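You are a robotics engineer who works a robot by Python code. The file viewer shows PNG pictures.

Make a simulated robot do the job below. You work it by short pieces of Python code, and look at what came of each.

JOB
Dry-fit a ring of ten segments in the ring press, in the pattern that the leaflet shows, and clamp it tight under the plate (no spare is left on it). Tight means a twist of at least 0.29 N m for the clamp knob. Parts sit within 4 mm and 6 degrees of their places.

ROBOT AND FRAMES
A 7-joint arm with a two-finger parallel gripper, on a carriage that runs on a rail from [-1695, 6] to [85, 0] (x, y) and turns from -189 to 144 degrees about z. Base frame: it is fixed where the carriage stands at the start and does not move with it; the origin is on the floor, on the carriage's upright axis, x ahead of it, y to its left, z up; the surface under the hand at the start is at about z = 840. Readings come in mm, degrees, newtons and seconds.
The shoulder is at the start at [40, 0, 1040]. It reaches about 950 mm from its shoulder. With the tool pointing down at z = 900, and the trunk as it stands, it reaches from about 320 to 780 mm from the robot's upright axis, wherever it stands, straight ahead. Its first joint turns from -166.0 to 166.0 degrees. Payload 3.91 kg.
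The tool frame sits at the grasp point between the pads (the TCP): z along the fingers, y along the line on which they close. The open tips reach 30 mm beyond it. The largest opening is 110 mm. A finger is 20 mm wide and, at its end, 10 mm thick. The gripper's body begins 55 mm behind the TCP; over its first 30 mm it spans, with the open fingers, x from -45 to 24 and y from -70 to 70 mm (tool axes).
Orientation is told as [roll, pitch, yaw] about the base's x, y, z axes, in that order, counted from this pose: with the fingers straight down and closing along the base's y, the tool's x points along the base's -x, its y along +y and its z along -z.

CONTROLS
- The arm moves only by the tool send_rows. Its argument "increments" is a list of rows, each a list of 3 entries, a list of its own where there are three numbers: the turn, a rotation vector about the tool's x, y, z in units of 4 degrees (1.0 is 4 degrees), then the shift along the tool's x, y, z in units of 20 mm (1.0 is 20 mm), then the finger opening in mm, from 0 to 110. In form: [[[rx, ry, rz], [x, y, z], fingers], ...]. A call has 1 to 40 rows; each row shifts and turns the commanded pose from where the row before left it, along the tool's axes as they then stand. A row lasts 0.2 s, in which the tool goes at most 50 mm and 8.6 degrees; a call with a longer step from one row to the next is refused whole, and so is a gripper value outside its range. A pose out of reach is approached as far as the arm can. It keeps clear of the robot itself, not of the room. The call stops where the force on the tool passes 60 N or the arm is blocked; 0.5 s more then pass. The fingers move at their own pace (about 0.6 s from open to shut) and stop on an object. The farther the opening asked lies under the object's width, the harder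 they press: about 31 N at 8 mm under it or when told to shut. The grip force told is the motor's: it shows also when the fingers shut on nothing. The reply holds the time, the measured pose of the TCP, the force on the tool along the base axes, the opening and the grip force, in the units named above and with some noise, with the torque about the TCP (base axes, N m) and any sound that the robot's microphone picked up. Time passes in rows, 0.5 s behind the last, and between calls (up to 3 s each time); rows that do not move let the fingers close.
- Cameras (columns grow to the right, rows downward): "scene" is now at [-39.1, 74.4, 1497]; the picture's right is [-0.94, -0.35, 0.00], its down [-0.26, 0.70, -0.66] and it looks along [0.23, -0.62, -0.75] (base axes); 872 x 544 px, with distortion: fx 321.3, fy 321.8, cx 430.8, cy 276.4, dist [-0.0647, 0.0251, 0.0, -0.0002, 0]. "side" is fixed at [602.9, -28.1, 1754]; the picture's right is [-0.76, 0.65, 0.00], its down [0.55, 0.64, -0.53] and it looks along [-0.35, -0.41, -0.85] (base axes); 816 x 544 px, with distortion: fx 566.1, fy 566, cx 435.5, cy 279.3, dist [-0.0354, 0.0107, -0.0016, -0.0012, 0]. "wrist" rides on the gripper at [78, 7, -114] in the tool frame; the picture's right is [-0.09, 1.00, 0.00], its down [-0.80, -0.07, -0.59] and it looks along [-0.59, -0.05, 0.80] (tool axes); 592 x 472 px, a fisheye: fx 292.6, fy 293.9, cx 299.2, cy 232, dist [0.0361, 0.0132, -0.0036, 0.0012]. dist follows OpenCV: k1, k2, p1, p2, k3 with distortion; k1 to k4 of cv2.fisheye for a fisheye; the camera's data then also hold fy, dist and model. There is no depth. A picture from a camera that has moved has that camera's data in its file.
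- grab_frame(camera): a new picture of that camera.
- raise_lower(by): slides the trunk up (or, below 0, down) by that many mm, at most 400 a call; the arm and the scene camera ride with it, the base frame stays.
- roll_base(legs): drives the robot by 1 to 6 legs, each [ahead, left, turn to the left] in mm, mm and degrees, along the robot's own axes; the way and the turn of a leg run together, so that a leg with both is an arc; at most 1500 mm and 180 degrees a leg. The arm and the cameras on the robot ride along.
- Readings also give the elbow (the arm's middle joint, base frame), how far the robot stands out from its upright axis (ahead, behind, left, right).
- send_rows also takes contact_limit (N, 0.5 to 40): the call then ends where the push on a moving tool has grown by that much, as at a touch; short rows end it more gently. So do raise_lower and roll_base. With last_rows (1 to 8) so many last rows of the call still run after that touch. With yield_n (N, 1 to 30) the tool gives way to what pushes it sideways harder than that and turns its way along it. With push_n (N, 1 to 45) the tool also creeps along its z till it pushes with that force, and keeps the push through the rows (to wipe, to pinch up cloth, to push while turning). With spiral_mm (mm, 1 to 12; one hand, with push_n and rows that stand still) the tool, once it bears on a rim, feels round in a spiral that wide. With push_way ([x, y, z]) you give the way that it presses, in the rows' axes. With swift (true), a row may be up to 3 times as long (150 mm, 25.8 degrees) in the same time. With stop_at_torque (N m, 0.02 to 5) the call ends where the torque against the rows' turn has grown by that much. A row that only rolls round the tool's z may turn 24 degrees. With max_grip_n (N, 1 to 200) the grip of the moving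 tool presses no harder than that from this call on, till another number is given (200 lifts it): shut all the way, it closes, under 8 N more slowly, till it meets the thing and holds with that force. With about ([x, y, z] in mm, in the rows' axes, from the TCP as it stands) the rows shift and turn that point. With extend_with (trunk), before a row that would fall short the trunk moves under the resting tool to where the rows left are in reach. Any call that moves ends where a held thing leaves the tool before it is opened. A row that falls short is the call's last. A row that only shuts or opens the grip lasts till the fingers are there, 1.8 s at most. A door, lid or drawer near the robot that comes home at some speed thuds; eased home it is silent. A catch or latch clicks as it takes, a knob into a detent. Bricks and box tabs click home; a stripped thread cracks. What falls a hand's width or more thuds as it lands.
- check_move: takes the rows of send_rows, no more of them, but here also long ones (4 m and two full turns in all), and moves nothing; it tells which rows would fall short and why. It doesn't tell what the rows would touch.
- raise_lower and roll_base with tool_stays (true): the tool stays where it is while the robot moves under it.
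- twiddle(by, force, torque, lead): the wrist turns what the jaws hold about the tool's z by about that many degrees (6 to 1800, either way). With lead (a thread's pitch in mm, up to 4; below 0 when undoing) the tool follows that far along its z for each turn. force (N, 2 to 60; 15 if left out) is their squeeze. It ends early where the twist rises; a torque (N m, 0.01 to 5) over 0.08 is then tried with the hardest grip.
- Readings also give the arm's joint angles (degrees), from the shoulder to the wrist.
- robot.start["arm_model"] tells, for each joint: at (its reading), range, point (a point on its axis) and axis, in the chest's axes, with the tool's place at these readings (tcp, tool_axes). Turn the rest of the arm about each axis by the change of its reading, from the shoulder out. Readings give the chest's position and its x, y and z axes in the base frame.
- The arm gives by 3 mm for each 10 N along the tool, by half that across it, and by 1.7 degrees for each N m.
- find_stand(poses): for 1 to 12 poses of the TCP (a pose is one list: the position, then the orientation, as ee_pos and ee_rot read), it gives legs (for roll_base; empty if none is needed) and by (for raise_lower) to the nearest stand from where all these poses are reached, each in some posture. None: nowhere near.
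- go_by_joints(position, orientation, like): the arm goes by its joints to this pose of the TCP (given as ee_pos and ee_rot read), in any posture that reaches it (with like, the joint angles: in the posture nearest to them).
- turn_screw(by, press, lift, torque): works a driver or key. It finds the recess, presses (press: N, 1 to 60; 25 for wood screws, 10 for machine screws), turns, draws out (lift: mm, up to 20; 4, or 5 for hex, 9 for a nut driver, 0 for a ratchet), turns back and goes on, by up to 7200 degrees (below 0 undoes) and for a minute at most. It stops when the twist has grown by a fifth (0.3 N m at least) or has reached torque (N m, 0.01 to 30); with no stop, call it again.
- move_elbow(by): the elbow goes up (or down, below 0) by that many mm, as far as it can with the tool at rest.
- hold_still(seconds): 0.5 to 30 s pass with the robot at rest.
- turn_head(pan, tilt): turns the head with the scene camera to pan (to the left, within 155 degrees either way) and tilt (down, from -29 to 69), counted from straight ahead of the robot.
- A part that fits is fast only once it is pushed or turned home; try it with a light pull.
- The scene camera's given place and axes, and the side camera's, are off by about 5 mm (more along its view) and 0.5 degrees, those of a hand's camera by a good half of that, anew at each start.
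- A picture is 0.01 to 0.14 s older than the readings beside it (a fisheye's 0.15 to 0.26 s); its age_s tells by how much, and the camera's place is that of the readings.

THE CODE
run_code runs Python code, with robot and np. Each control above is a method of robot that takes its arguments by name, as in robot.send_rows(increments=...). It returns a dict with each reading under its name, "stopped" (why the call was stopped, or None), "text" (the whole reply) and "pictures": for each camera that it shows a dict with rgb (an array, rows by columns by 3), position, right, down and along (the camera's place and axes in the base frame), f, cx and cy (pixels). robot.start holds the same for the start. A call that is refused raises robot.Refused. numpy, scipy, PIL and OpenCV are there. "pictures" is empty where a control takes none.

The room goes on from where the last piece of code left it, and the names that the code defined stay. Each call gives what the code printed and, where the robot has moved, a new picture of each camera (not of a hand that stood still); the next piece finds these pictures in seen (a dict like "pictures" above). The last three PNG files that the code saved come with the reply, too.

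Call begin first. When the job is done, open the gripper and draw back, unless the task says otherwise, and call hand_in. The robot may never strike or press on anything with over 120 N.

Request:
begin()

```text
The code runs in /workdir/runs/start0.
t: 0.0
ee_pos: [-23.3, -419.7, 1189.3]
ee_rot: [0.0, 0.0, 0.0]
force: [-0.7, -0.5, -0.8]
torque: [0.01, 0.03, 0.05]
opening: 109.9
grasp_force: 0.0
joint angles: [88.1, 4.1, -11.1, 95.5, 0.8, 80.5, -99.3]
elbow: [35.7, -65.5, 1417.1]
trunk travel left (down, up): [-485.0, 105.0]
robot x, y, heading: [-2.2, 2.0, -0.1]
stands out: [296.0, 1905.0, 220.0, 491.0]
chest position: [0.5, 0.4, 1040.2]
chest axes: [[1.0, 0.0, 0.0], [0.0, 1.0, 0.0], [0.0, 0.0, 1.0]]
head pan, tilt: [-69.5, 48.4]
at 0 s; pictures: scene, wrist, side
```

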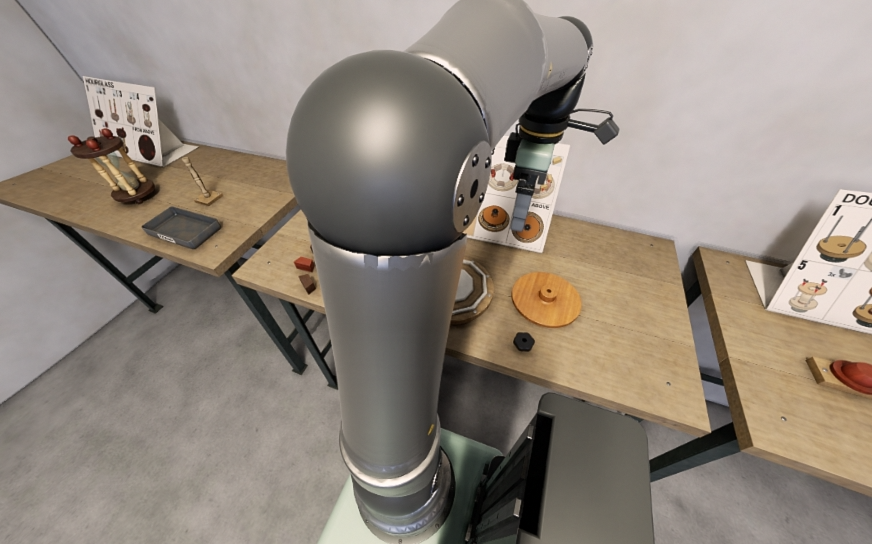

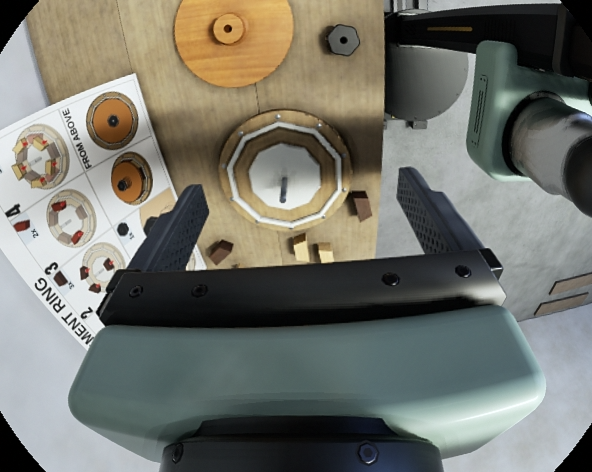

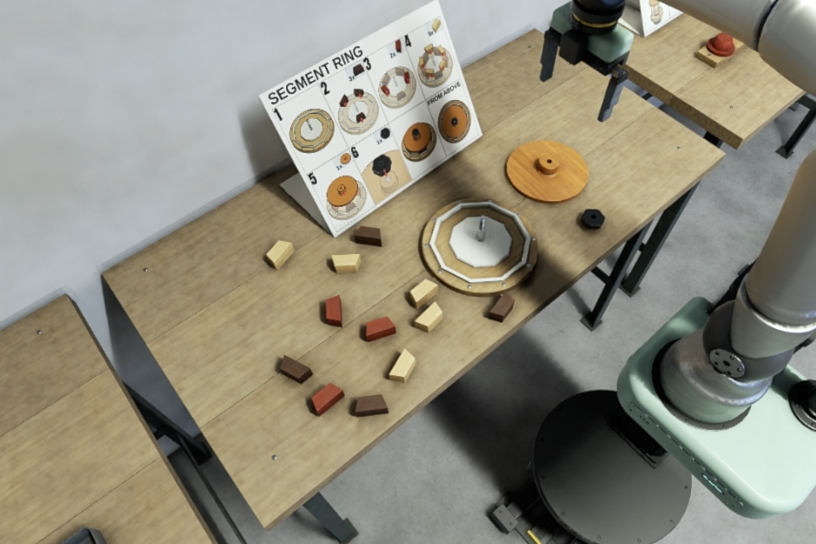

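```python
import numpy as np, cv2
from PIL import Image
s=robot.start
print(s.keys())
for k,v in s.items():
    if k not in('pictures','text'): print(k,v)
for c,p in s['pictures'].items():
    print(c,{k:(v if k!='rgb' else v.shape) for k,v in p.items()})
def crop(img,box,z,name):
    x0,y0,x1,y1=box
    im=Image.fromarray(img[y0:y1,x0:x1]).resize((int((x1-x0)*z),int((y1-y0)*z)),Image.LANCZOS)
    im.save(name)
crop(s['pictures']['side']['rgb'],(250,0,500,240),4,'a.png')
crop(s['pictures']['side']['rgb'],(250,130,630,430),3,'b.png')
```

```text
dict_keys(['stopped', 'text', 't', 'ee_pos', 'ee_rot', 'force', 'torque', 'opening', 'grasp_force', 'joint angles', 'elbow', 'trunk travel left (down, up)', 'robot x, y, heading', 'stands out', 'chest position', 'chest axes', 'head pan, tilt', 'pictures', 'arm_model'])
stopped None
t 0.0
ee_pos [-23.3, -419.7, 1189.3]
ee_rot [0.0, 0.0, 0.0]
force [-0.7, -0.5, -0.8]
torque [0.01, 0.03, 0.05]
opening 109.9
grasp_force 0.0
joint angles [88.1, 4.1, -11.1, 95.5, 0.8, 80.5, -99.3]
elbow [35.7, -65.5, 1417.1]
trunk travel left (down, up) [-485.0, 105.0]
robot x, y, heading [-2.2, 2.0, -0.1]
stands out [296.0, 1905.0, 220.0, 491.0]
chest position [0.5, 0.4, 1040.2]
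chest axes [[1.0, 0.0, 0.0], [0.0, 1.0, 0.0], [0.0, 0.0, 1.0]]
head pan, tilt [-69.5, 48.4]
arm_model {'at': [88.09, 4.08, -11.14, 95.52, 0.8, 80.48, -99.34], 'range': [[-164.0, 164.0], [-84.0, 118.0], [-147.0, 147.0], [2.0, 147.0], [-164.0, 164.0], [-115.0, 115.0], [-172.0, 172.0]], 'point': [[40.0, 0.0, -160.0], [40.0, 0.0, 0.0], [40.3, -8.1, 113.7], [34.8, -64.2, 376.4], [15.9, -182.6, 394.6], [-23.3, -420.8, 354.2], [-23.2, -420.8, 284.2]], 'axis': [[0.0, 0.0, -1.0], [0.9994, 0.0333, 0.0], [0.0024, -0.071, 0.9975], [0.987, -0.1599, -0.0137], [-0.16, -0.9732, -0.1653], [0.9868, -0.1622, 0.0001], [0.0001, -0.0001, -1.0]], 'slides': [False, False, False, False, False, False, False], 'tcp': [-23.2, -420.8, 149.2], 'tool_axes': [[-1.0, -0.0001, -0.0001], [-0.0001, 1.0, -0.0001], [0.0001, -0.0001, -1.0]]}
scene {'position': array([ -39.1,   74.4, 1497. ]), 'right': array([-0.9364, -0.351 ,  0.    ]), 'down': array([-0.2624,  0.7001, -0.6641]), 'along': array([ 0.2331, -0.6219, -0.7476]), 'f': 321.3, 'cx': 430.8, 'cy': 276.4, 'fy': 321.8, 'dist': array([-0.0647,  0.0251,  0.    , -0.0002,  0.    ]), 'model': 'radial', 'age_s': 0.023, 'rgb': (544, 872, 3)}
wrist {'position': array([-101. , -415. , 1303.2]), 'right': array([0.0882, 0.9961, 0.0013]), 'down': array([ 0.8009, -0.0717,  0.5945]), 'along': array([ 0.5922, -0.0515, -0.8041]), 'f': 292.6, 'cx': 299.2, 'cy': 232.0, 'fy': 293.9, 'dist': array([ 0.0361,  0.0132, -0.0036,  0.0012]), 'model': 'fisheye', 'age_s': 0.176, 'rgb': (472, 592, 3)}
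side {'position': array([ 602.9,  -28.1, 1754. ]), 'right': array([-0.7612,  0.6485,  0.    ]), 'down': array([ 0.5489,  0.6443, -0.5325]), 'along': array([-0.3454, -0.4054, -0.8464]), 'f': 566.1, 'cx': 435.5, 'cy': 279.3, 'fy': 566.0, 'dist': array([-0.0354,  0.0107, -0.0016, -0.0012,  0.    ]), 'model': 'radial', 'age_s': 0.024, 'rgb': (544, 816, 3)}
at 0 s; pictures: a.png, b.png
```

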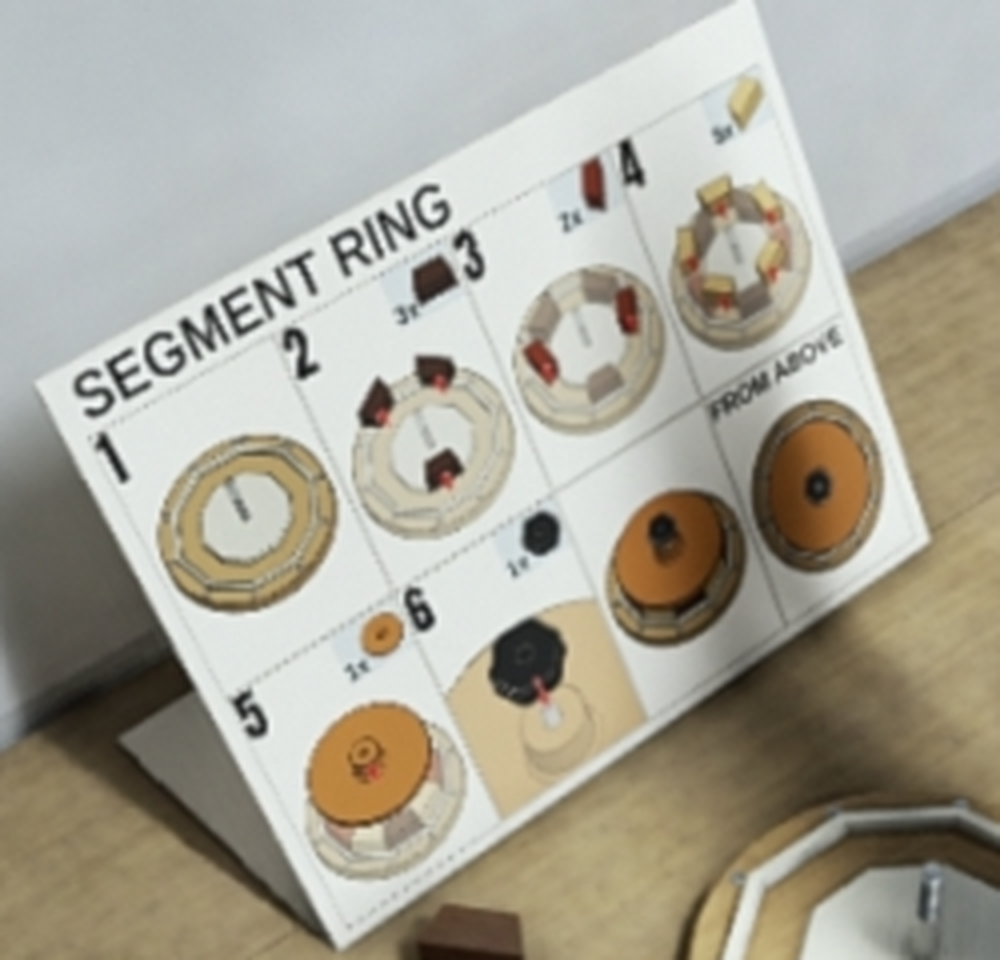

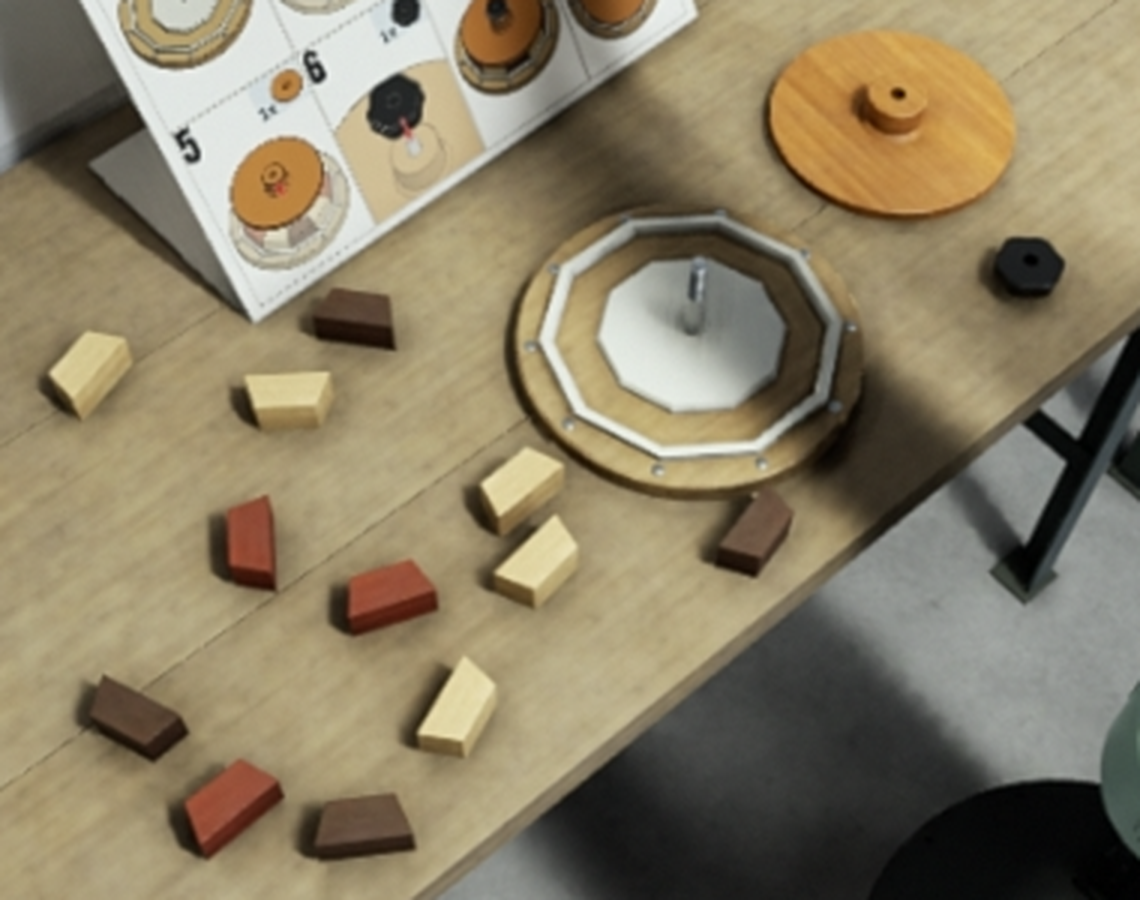

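```python
from scipy.spatial.transform import Rotation as Rot
R0=np.array([[-1,0,0],[0,1,0],[0,0,-1.]])
def rpy2R(rpy): return Rot.from_euler('xyz',rpy,degrees=True).as_matrix()@R0
def R2rpy(R): return Rot.from_matrix(R@R0.T).as_euler('xyz',degrees=True)
def camK(p): return np.array([[p['f'],0,p['cx']],[0,p['fy'],p['cy']],[0,0,1.]])
def camR(p):
    M=np.stack([p['right'],p['down'],p['along']],1); U,_,V=np.linalg.svd(M); return U@V
def rays(p,uv):
    uv=np.array(uv,float).reshape(-1,1,2)
    if p['model']=='fisheye': n=cv2.fisheye.undistortPoints(uv,camK(p),np.array(p['dist'],float))
    else: n=cv2.undistortPoints(uv,camK(p),np.array(p['dist'],float))
    n=n.reshape(-1,2); d=np.c_[n,np.ones(len(n))]@camR(p).T
    return d/np.linalg.norm(d,axis=1,keepdims=True)
def onz(p,uv,z):
    d=rays(p,uv); o=np.array(p['position']); t=(z-o[2])/d[:,2]
    return o+d*t[:,None]
def proj(p,X):
    X=np.array(X,float).reshape(-1,3); c=(X-p['position'])@camR(p)
    if p['model']=='fisheye':
        r=np.hypot(c[:,0],c[:,1]); th=np.arctan2(r,c[:,2]); k=p['dist']
        td=th*(1+k[0]*th**2+k[1]*th**4+k[2]*th**6+k[3]*th**8); r=np.maximum(r,1e-9)
        return np.c_[p['f']*td*c[:,0]/r+p['cx'],p['fy']*td*c[:,1]/r+p['cy']]
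    u,_=cv2.projectPoints(c.reshape(-1,1,3),np.zeros(3),np.zeros(3),camK(p),np.array(p['dist'],float))
    return u.reshape(-1,2)
def tri(obs):
    A=np.zeros((3,3));b=np.zeros(3);L=[]
    for p,uv in obs:
        d=rays(p,uv)[0];o=np.array(p['position']);M=np.eye(3)-np.outer(d,d);A+=M;b+=M@o;L.append((M,o))
    X=np.linalg.solve(A,b); return X,[round(float(np.linalg.norm(M@(X-o))),1) for M,o in L]
def ortho(p,x0,x1,y0,y1,z,s=2,name=None,grid=50):
    # picture: columns along +x, rows along -y
    xs=np.arange(x0,x1,1/s);ys=np.arange(y1,y0,-1/s)
    XX,YY=np.meshgrid(xs,ys);uv=proj(p,np.c_[XX.ravel(),YY.ravel(),np.full(XX.size,z)]).astype(np.float32)
    im=cv2.remap(p['rgb'],uv[:,0].reshape(XX.shape),uv[:,1].reshape(XX.shape),cv2.INTER_CUBIC)
    if grid:
        im=im.copy()
        for x in np.arange(np.ceil(x0/grid)*grid,x1,grid):
            for y in np.arange(np.ceil(y0/grid)*grid,y1,grid):
                cv2.drawMarker(im,(int(round((x-x0)*s)),int(round((y1-y)*s))),(0,255,255),cv2.MARKER_CROSS,7,1)
            cv2.putText(im,str(int(x)),(int((x-x0)*s)-10,12),0,0.4,(0,255,255),1)
        for y in np.arange(np.ceil(y0/grid)*grid,y1,grid):
            cv2.putText(im,str(int(y)),(0,int((y1-y)*s)+4),0,0.4,(0,255,255),1)
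    if name: Image.fromarray(im).save(name)
    return im
P0=s['pictures']
ortho(P0['side'],-300,600,-850,-200,840,1.4,'a.png')
ortho(P0['wrist'],-300,300,-850,-200,840,1.4,'b.png')
print(onz(P0['side'],[(335,237),(482,134),(280,185)],840))
print(tri([(P0['side'],(549,161)),(P0['wrist'],(228,29)),(P0['scene'],(548,291))]))
print(tri([(P0['side'],(593,216)),(P0['wrist'],(343,39)),(P0['scene'],(524,341))]))
print(tri([(P0['side'],(483,217)),(P0['wrist'],(282,201))]))
print(tri([(P0['side'],(482,134)),(P0['wrist'],(135,73)),(P0['scene'],(542,252))]))
print(tri([(P0['side'],(437,0)),(P0['scene'],(570,145))]))
```

```text
[[ 318.26804834 -672.50028417  840.        ]
 [-104.58842375 -694.86959264  840.        ]
 [ 328.48398458 -862.20375996  840.        ]]
(array([-135.50480206, -513.91827568,  866.51872616]), [8.0, 5.3, 5.8])
(array([-103.76936116, -356.53679005,  855.70513847]), [9.6, 4.8, 7.1])
(array([ 114.0866547 , -462.3251228 ,  935.18562752]), [4.0, 4.0])
(array([-104.51802311, -688.28807881,  835.51032639]), [8.0, 6.4, 5.9])
(array([-101.62027234, -849.9775191 , 1091.14842743]), [1.2, 1.2])
at 0 s; pictures: a.png, b.png
```

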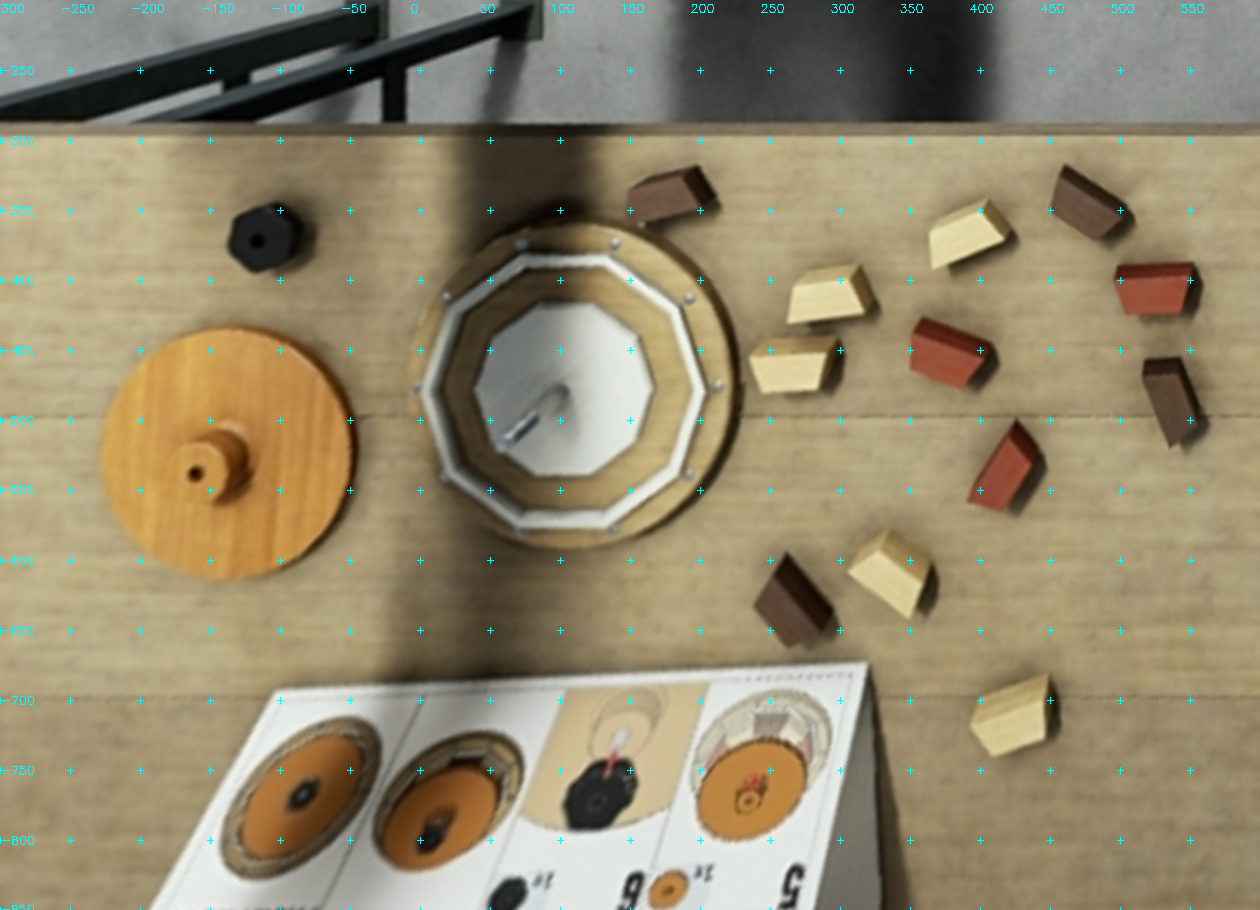

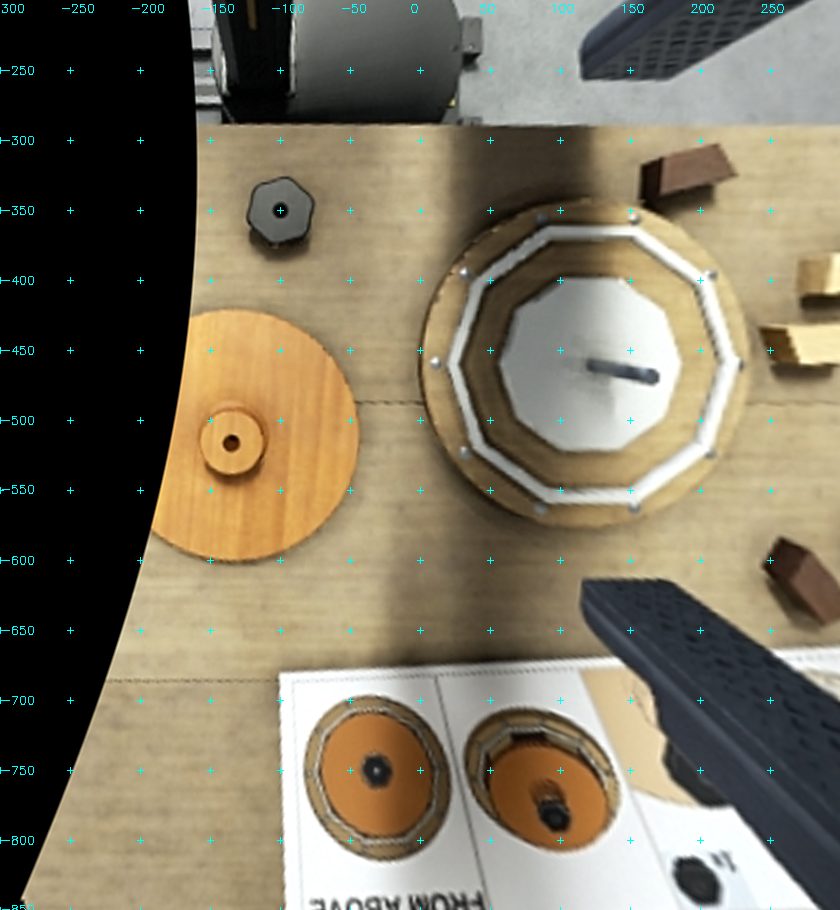

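```python
ST={'r':s,'open':110.}
def upd(r):
    if 'ee_pos' in r: ST['r']=r
    return r
def cur(): return np.array(ST['r']['ee_pos'],float),rpy2R(ST['r']['ee_rot'])
def mkrows(p0,Ra,p1,Rb,g,step=30,ast=7,nmin=1,maxn=None):
    rv=Rot.from_matrix(Ra.T@Rb).as_rotvec(degrees=True)
    n=max(nmin,int(np.ceil(np.linalg.norm(p1-p0)/step)),int(np.ceil(np.linalg.norm(rv)/ast)))
    rows=[];R=Ra.copy();dR=Rot.from_rotvec(rv/n,degrees=True).as_matrix()
    for i in range(n):
        rows.append([list(map(float,rv/n/4)),list(map(float,R.T@(p1-p0)/n/20)),float(g)]);R=R@dR
    return rows
def brief(r):
    print('t',r.get('t'),'pos',r['ee_pos'],'rot',r['ee_rot'],'F',r['force'],'T',r['torque'],'open',r['opening'],'gf',r['grasp_force'],'J',r['joint angles'],'STOP' if r['stopped'] else '',r['stopped'] or '')
    for k in r:
        if k not in ('stopped','text','t','ee_pos','ee_rot','force','torque','opening','grasp_force','joint angles','elbow','trunk travel left (down, up)','robot x, y, heading','stands out','chest position','chest axes','head pan, tilt','pictures'): print('   ',k,r[k])
def move(p,rpy=None,g=None,step=30,ast=7,hold=0,check=True,quiet=False,**kw):
    p0,Ra=cur(); p=np.array(p,float)
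    Rb=Ra if rpy is None else (rpy2R(rpy) if np.ndim(rpy)==1 else rpy)
    if g is None: g=ST['open']
    rows=mkrows(p0,Ra,p,Rb,g,step,ast)+[[[0,0,0],[0,0,0],float(g)]]*hold
    for i in range(0,len(rows),40):
        r=upd(robot.send_rows(increments=rows[i:i+40],**kw)); ST['open']=g
        if r['stopped']: break
    if not quiet or r['stopped']: brief(r)
    return r
def chk(p,rpy):
    p0,Ra=cur(); Rb=rpy2R(rpy) if np.ndim(rpy)==1 else rpy
    rows=mkrows(p0,Ra,np.array(p,float),Rb,ST['open'],50,8.5)
    r=robot.check_move(increments=rows); print(r['text']); return r
chk([100,-450,1189],[0,0,-90])
r=move([100,-450,1189],[0,0,-90])
print(r['text'])
```

```text
every row is in reach
t 3.1 pos [99.3, -450.3, 1190.0] rot [-0.1, -0.2, -89.9] F [-0.1, -1.2, 0.4] T [0.0, -0.03, 0.02] open 109.9 gf 0.1 J [72.5, 8.5, -11.4, 90.3, 1.5, 81.1, 6.0]  
    joints allow a turn about the tool's z of [170.0, -180.0]
t: 3.1
ee_pos: [99.3, -450.3, 1190.0]
ee_rot: [-0.1, -0.2, -89.9]
force: [-0.1, -1.2, 0.4]
torque: [0.0, -0.03, 0.02]
opening: 109.9
grasp_force: 0.1
joint angles: [72.5, 8.5, -11.4, 90.3, 1.5, 81.1, 6.0]
elbow: [59.0, -91.0, 1411.7]
joints allow a turn about the tool's z of: [170.0, -180.0]
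trunk travel left (down, up): [-485.0, 105.0]
robot x, y, heading: [-2.2, 2.0, -0.1]
stands out: [296.0, 1905.0, 220.0, 496.0]
chest position: [0.4, 0.4, 1040.2]
chest axes: [[1.0, 0.0, 0.0001], [0.0, 1.0, 0.0], [-0.0001, 0.0, 1.0]]
head pan, tilt: [-69.5, 48.4]
at 3 s; pictures: scene, wrist, side
```

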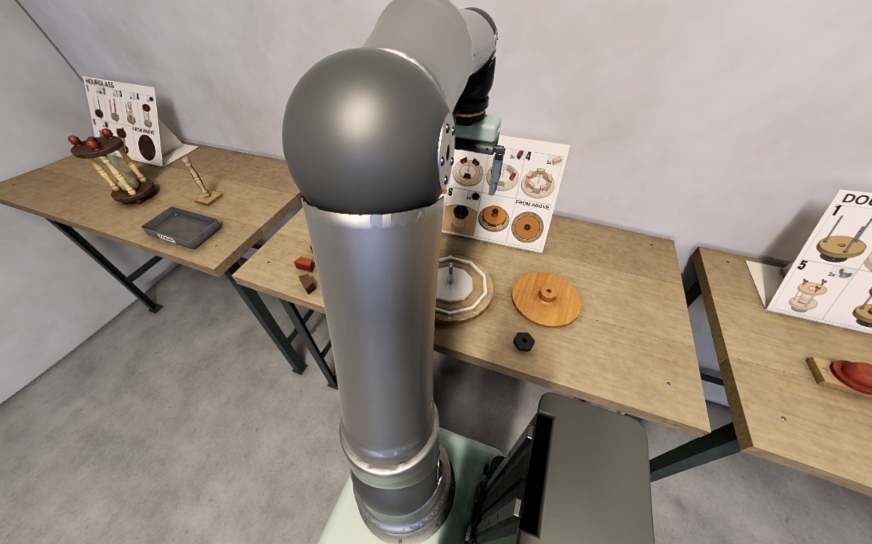

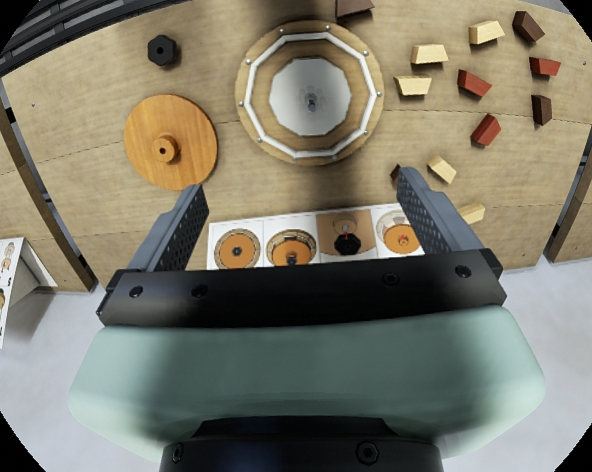

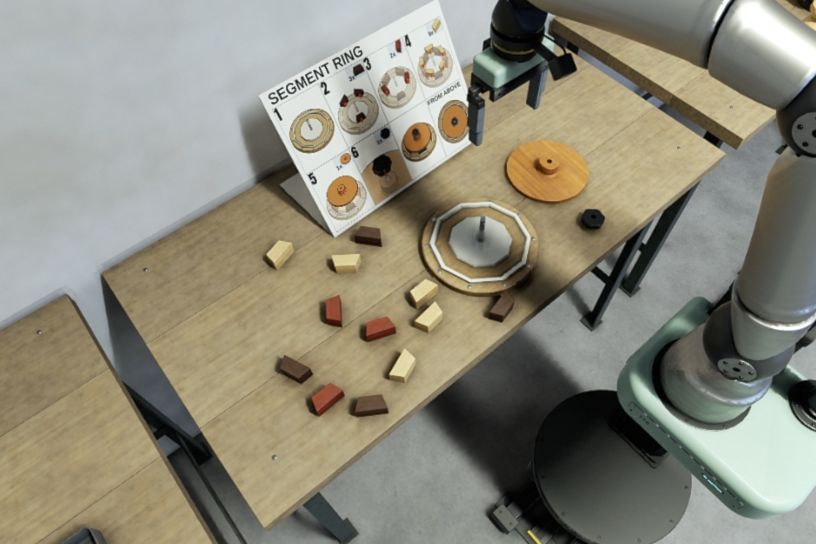

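```python
W=[]  # wrist views with tool pose
def keep(p,tag=''):
    q=dict(p); q['tcp'],q['Rt']=cur(); q['tag']=tag; W.append(q); return q
keep(seen['wrist'],'high')
Rb=Rot.from_euler('x',-45,degrees=True).as_matrix()@rpy2R([0,0,-90])
chk([110,-700,1135],Rb)
r=move([110,-700,1135],Rb,hold=2)
p=robot.grab_frame(camera='wrist'); print(p.keys()); p=p['pictures']['wrist']; keep(p,'leaf')
crop(p['rgb'],(60,0,540,280),3,'a.png')
```

```text
every row is in reach
t 5.5 pos [111.1, -701.7, 1133.9] rot [0.1, -44.8, -90.1] F [0.3, 0.7, 0.3] T [0.01, 0.0, 0.01] open 109.9 gf 0.0 J [74.6, 27.8, -11.9, 81.5, 1.2, 26.6, 6.3]  
    mean force [-0.03, -0.31, 0.15]
    joints allow a turn about the tool's z of [200.0, -220.0]
dict_keys(['stopped', 'text', 'taken', 'pictures'])
at 6 s; pictures: scene, wrist, side, a.png
```

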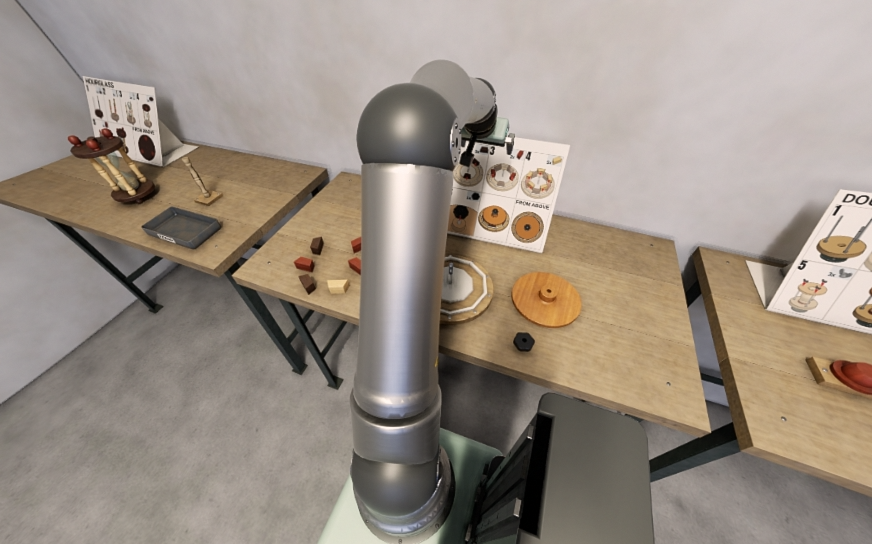

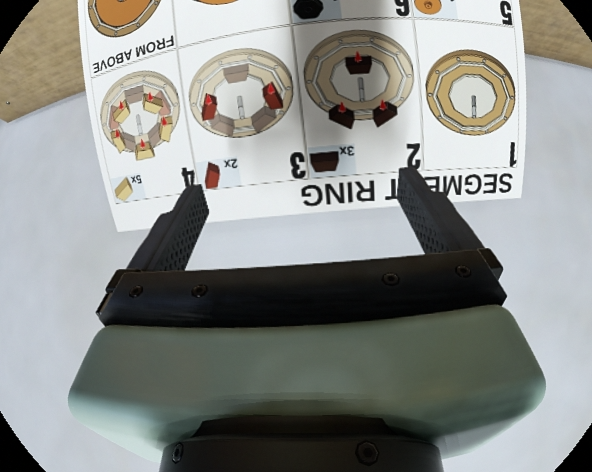

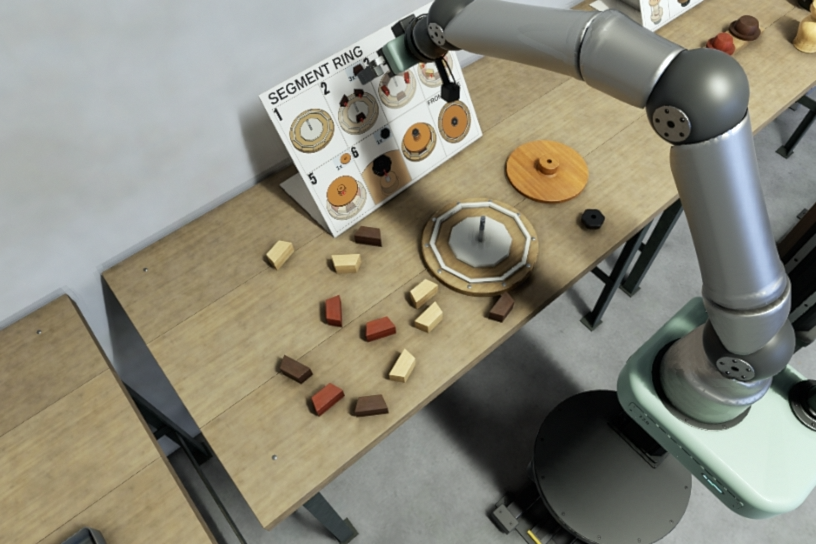

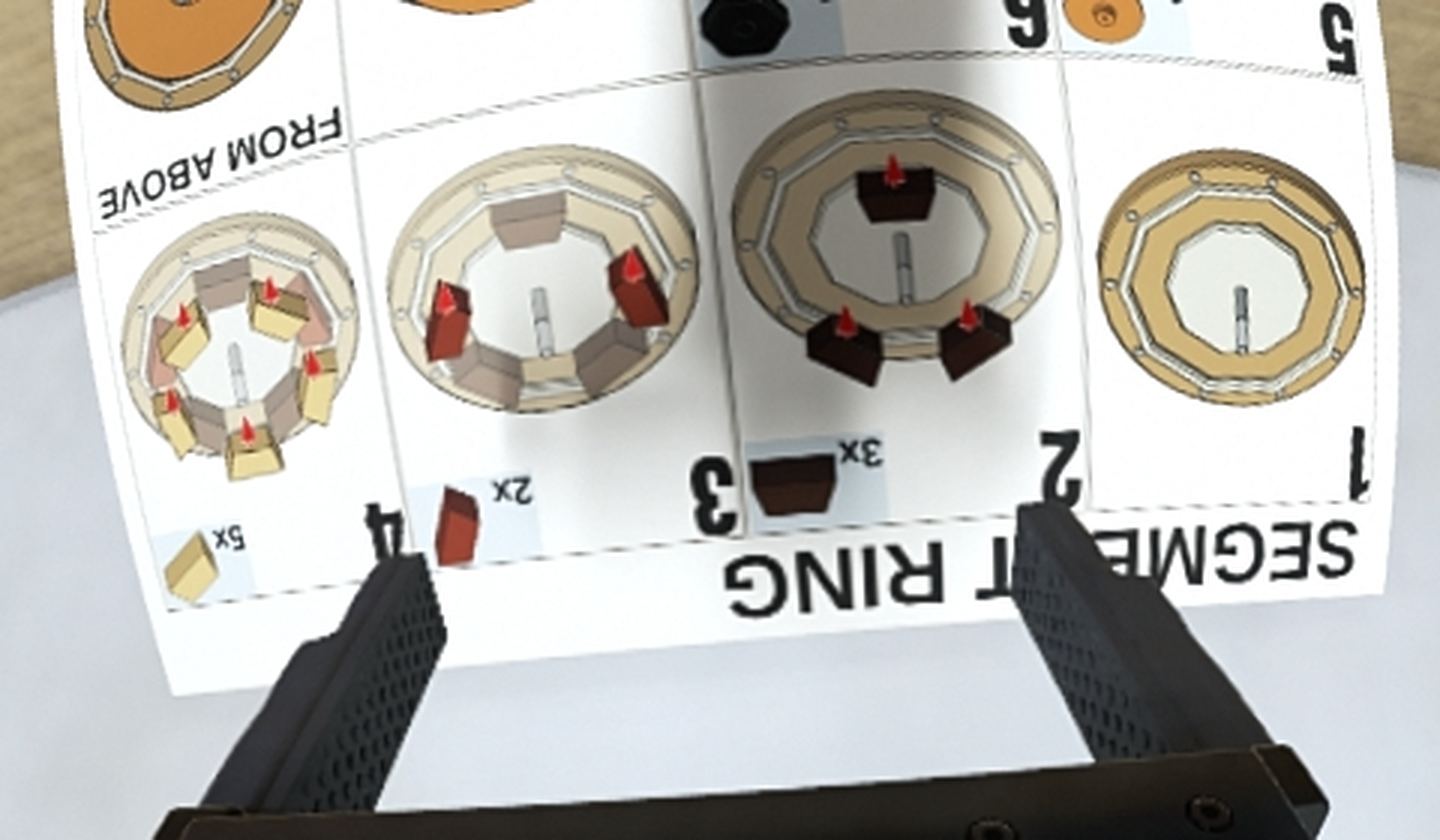

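```python
def plane(p,O,ex,ey,w,h,s,name):
    us=np.arange(0,w,1/s);vs=np.arange(0,h,1/s);U,V=np.meshgrid(us,vs)
    X=np.array(O)+U.reshape(-1,1)*np.array(ex)+V.reshape(-1,1)*np.array(ey)
    uv=proj(p,X).astype(np.float32)
    im=cv2.remap(p['rgb'],uv[:,0].reshape(U.shape),uv[:,1].reshape(U.shape),cv2.INTER_CUBIC)
    Image.fromarray(im).save(name)
ex=np.array([-1,-0.04,0]);ey=np.array([0,0.56,-0.83])
plane(W[-1],[340,-835,1092],ex,ey,460,200,3.3,'a.png')
r=move([110,-630,1050],Rb,hold=2)
p=robot.grab_frame(camera='wrist')['pictures']['wrist']; keep(p,'leaf2')
plane(W[-1],[340,-835,1092]+ey*120,ex,ey,460,200,3.3,'b.png')
```

```text
t 6.9 pos [109.7, -629.3, 1050.2] rot [0.1, -45.0, -90.1] F [0.5, -0.5, 0.4] T [-0.01, -0.01, 0.03] open 109.9 gf 0.0 J [69.1, 22.6, -15.8, 104.6, -0.7, 9.0, 9.4]  
    mean force [-0.05, 0.77, -0.34]
    joints allow a turn about the tool's z of [220.0, -240.0]
at 7 s; pictures: scene, wrist, side, a.png, b.png
```

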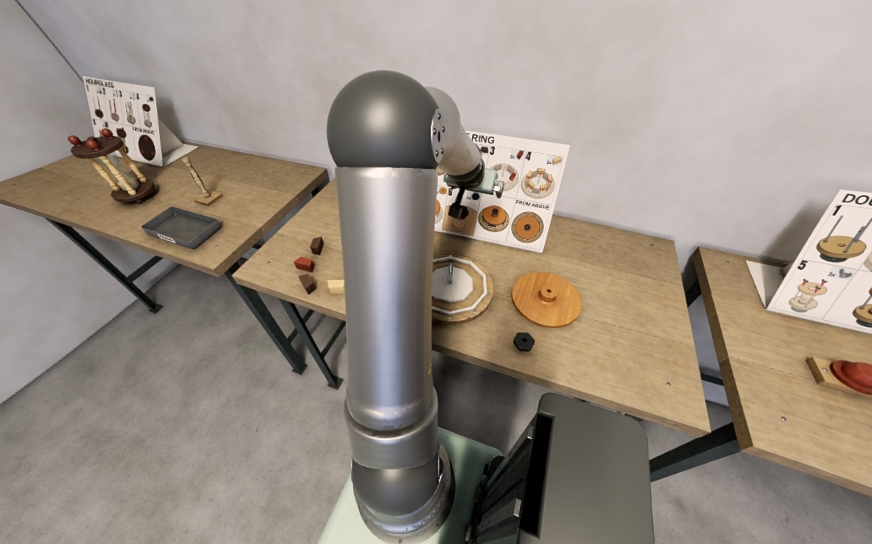

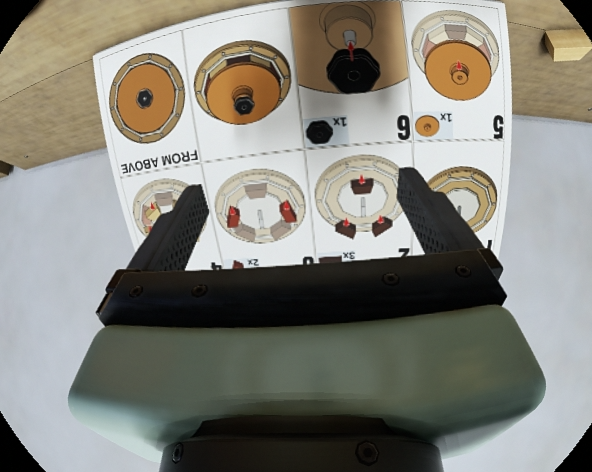

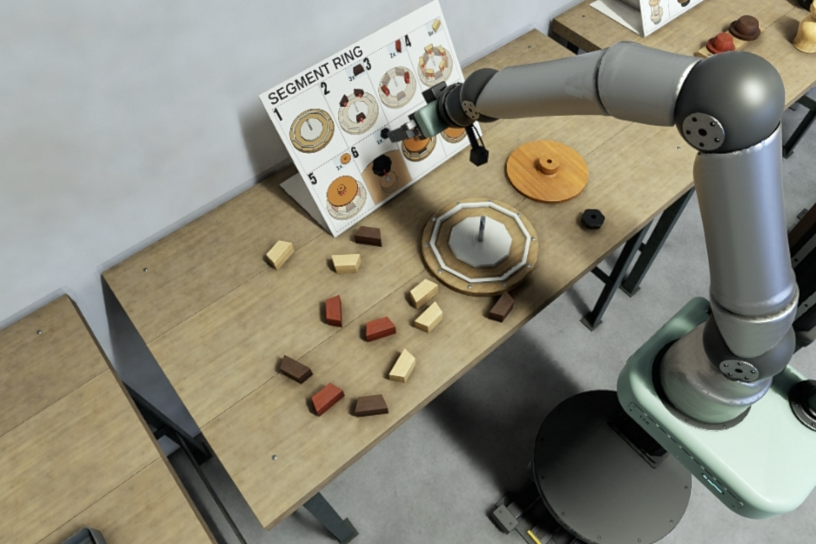

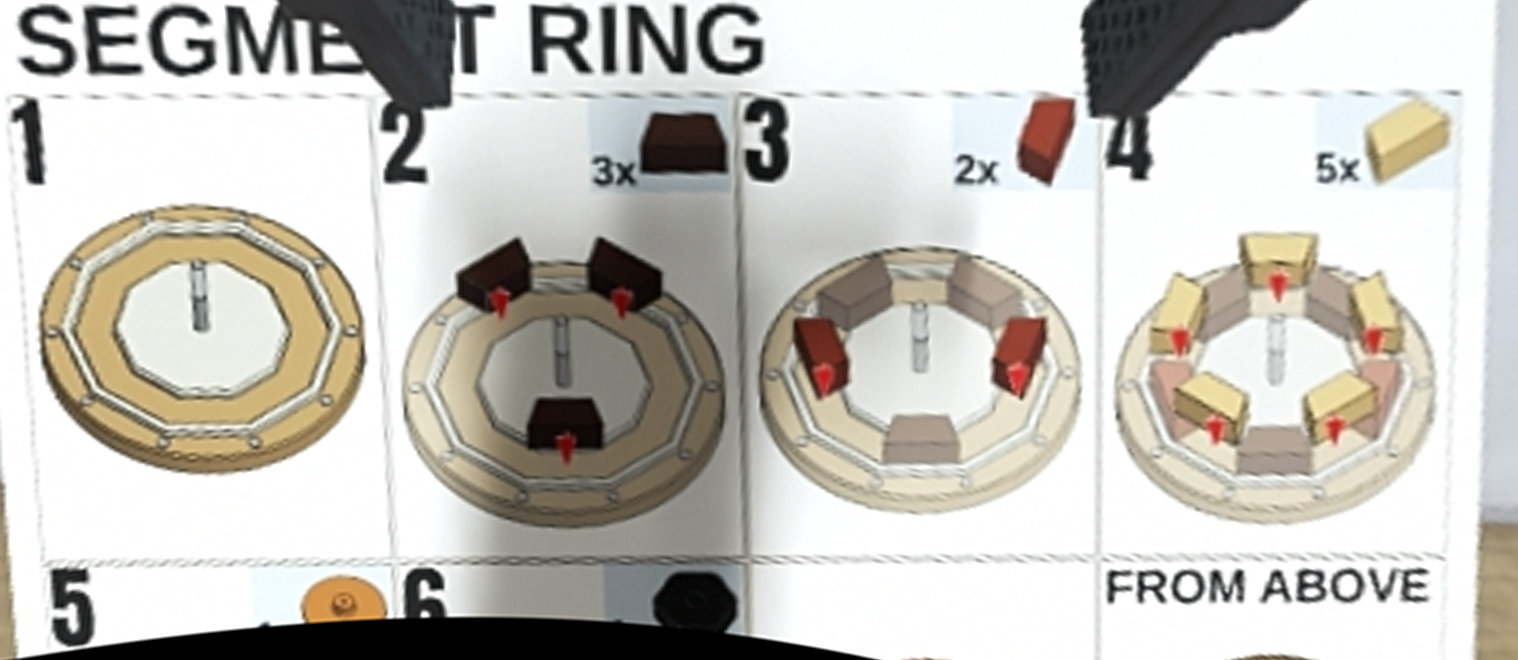

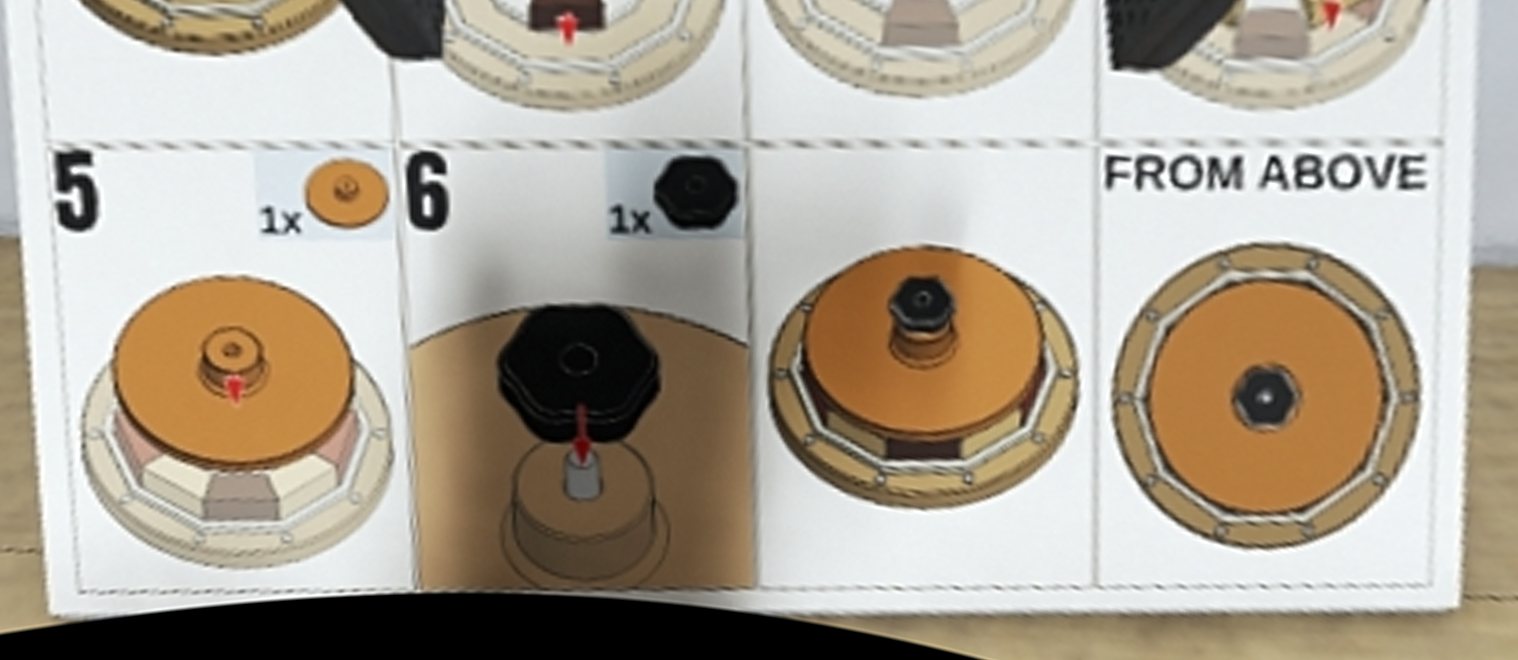

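```python
def snap(tag='',n=1):
    r=upd(robot.hold_still(seconds=0.5))
    p=robot.grab_frame(camera='wrist')['pictures']['wrist']; return keep(p,tag)
move([110,-520,1080],[0,0,-90],quiet=True)
C=np.array([113,-463.])
ims=[]
for yaw,z,d in [(-90,1010,40),(-45,1010,30),(0,1010,40),(40,1040,30),(-135,1010,30),(-180,1010,40),(-230,1040,30)]:
    a=np.radians(yaw); xy=C+d*np.array([np.cos(a),np.sin(a)])
    if yaw==-135: move([*C,1040],[0,0,-60],quiet=True,ast=8)
    r=move([*xy,z],[0,0,yaw],ast=8)
    q=snap('press'); ims.append(q['rgb'][:280])
ims.append(ims[-1]*0)
Image.fromarray(np.vstack([np.hstack(ims[i:i+2]) for i in range(0,8,2)])).save('a.png')
```

```text
t 9.9 pos [113.2, -500.2, 1011.0] rot [-0.1, -0.2, -89.9] F [-0.3, -0.7, 0.6] T [-0.02, -0.01, 0.01] open 109.9 gf 0.0 J [74.6, 23.0, -9.0, 99.7, 4.0, 57.5, 4.9]  
    joints allow a turn about the tool's z of [210.0, -220.0]
t 11.9 pos [133.2, -486.1, 1008.1] rot [0.3, -0.1, -45.0] F [0.3, -0.9, 0.1] T [-0.02, 0.02, 0.01] open 109.9 gf 0.0 J [78.6, 21.3, -0.7, 102.0, 0.6, 56.8, -34.5]  
    joints allow a turn about the tool's z of [260.0, -190.0]
t 14.0 pos [153.3, -462.7, 1011.5] rot [0.1, 0.1, 0.2] F [-0.4, -0.3, -0.5] T [0.01, 0.0, 0.0] open 109.9 gf 0.0 J [83.9, 19.0, 9.3, 105.5, -3.5, 55.9, -73.4]  
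    joints allow a turn about the tool's z of [300.0, -150.0]
t 15.8 pos [135.3, -442.7, 1040.0] rot [0.0, 0.0, 40.2] F [0.9, -0.5, 0.2] T [0.01, -0.05, -0.01] open 109.9 gf 0.0 J [90.4, 14.1, 14.6, 107.7, -4.1, 58.7, -114.4]  
    joints allow a turn about the tool's z of [300.0, -60.0]
t 21.7 pos [93.4, -484.4, 1010.2] rot [-0.1, 0.1, -135.0] F [0.9, -0.6, 0.1] T [0.01, 0.03, -0.04] open 109.9 gf 0.0 J [73.9, 20.6, -12.2, 103.4, 5.1, 56.7, 46.8]  
    joints allow a turn about the tool's z of [170.0, -260.0]
t 23.8 pos [71.8, -462.4, 1009.7] rot [0.1, 0.2, -179.9] F [0.2, -0.1, -0.7] T [-0.01, -0.01, 0.0] open 109.9 gf 0.1 J [67.5, 18.3, -22.2, 108.1, 8.6, 55.2, 86.3]  
    joints allow a turn about the tool's z of [130.0, -290.0]
t 26.0 pos [94.7, -440.7, 1040.6] rot [-0.2, -0.1, 129.7] F [-0.6, -1.1, -0.2] T [0.0, -0.02, 0.04] open 109.9 gf 0.1 J [55.3, 14.2, -31.8, 109.4, 8.8, 58.9, 139.2]  
    joints allow a turn about the tool's z of [80.0, -320.0]
at 27 s; pictures: scene, wrist, side, a.png
```

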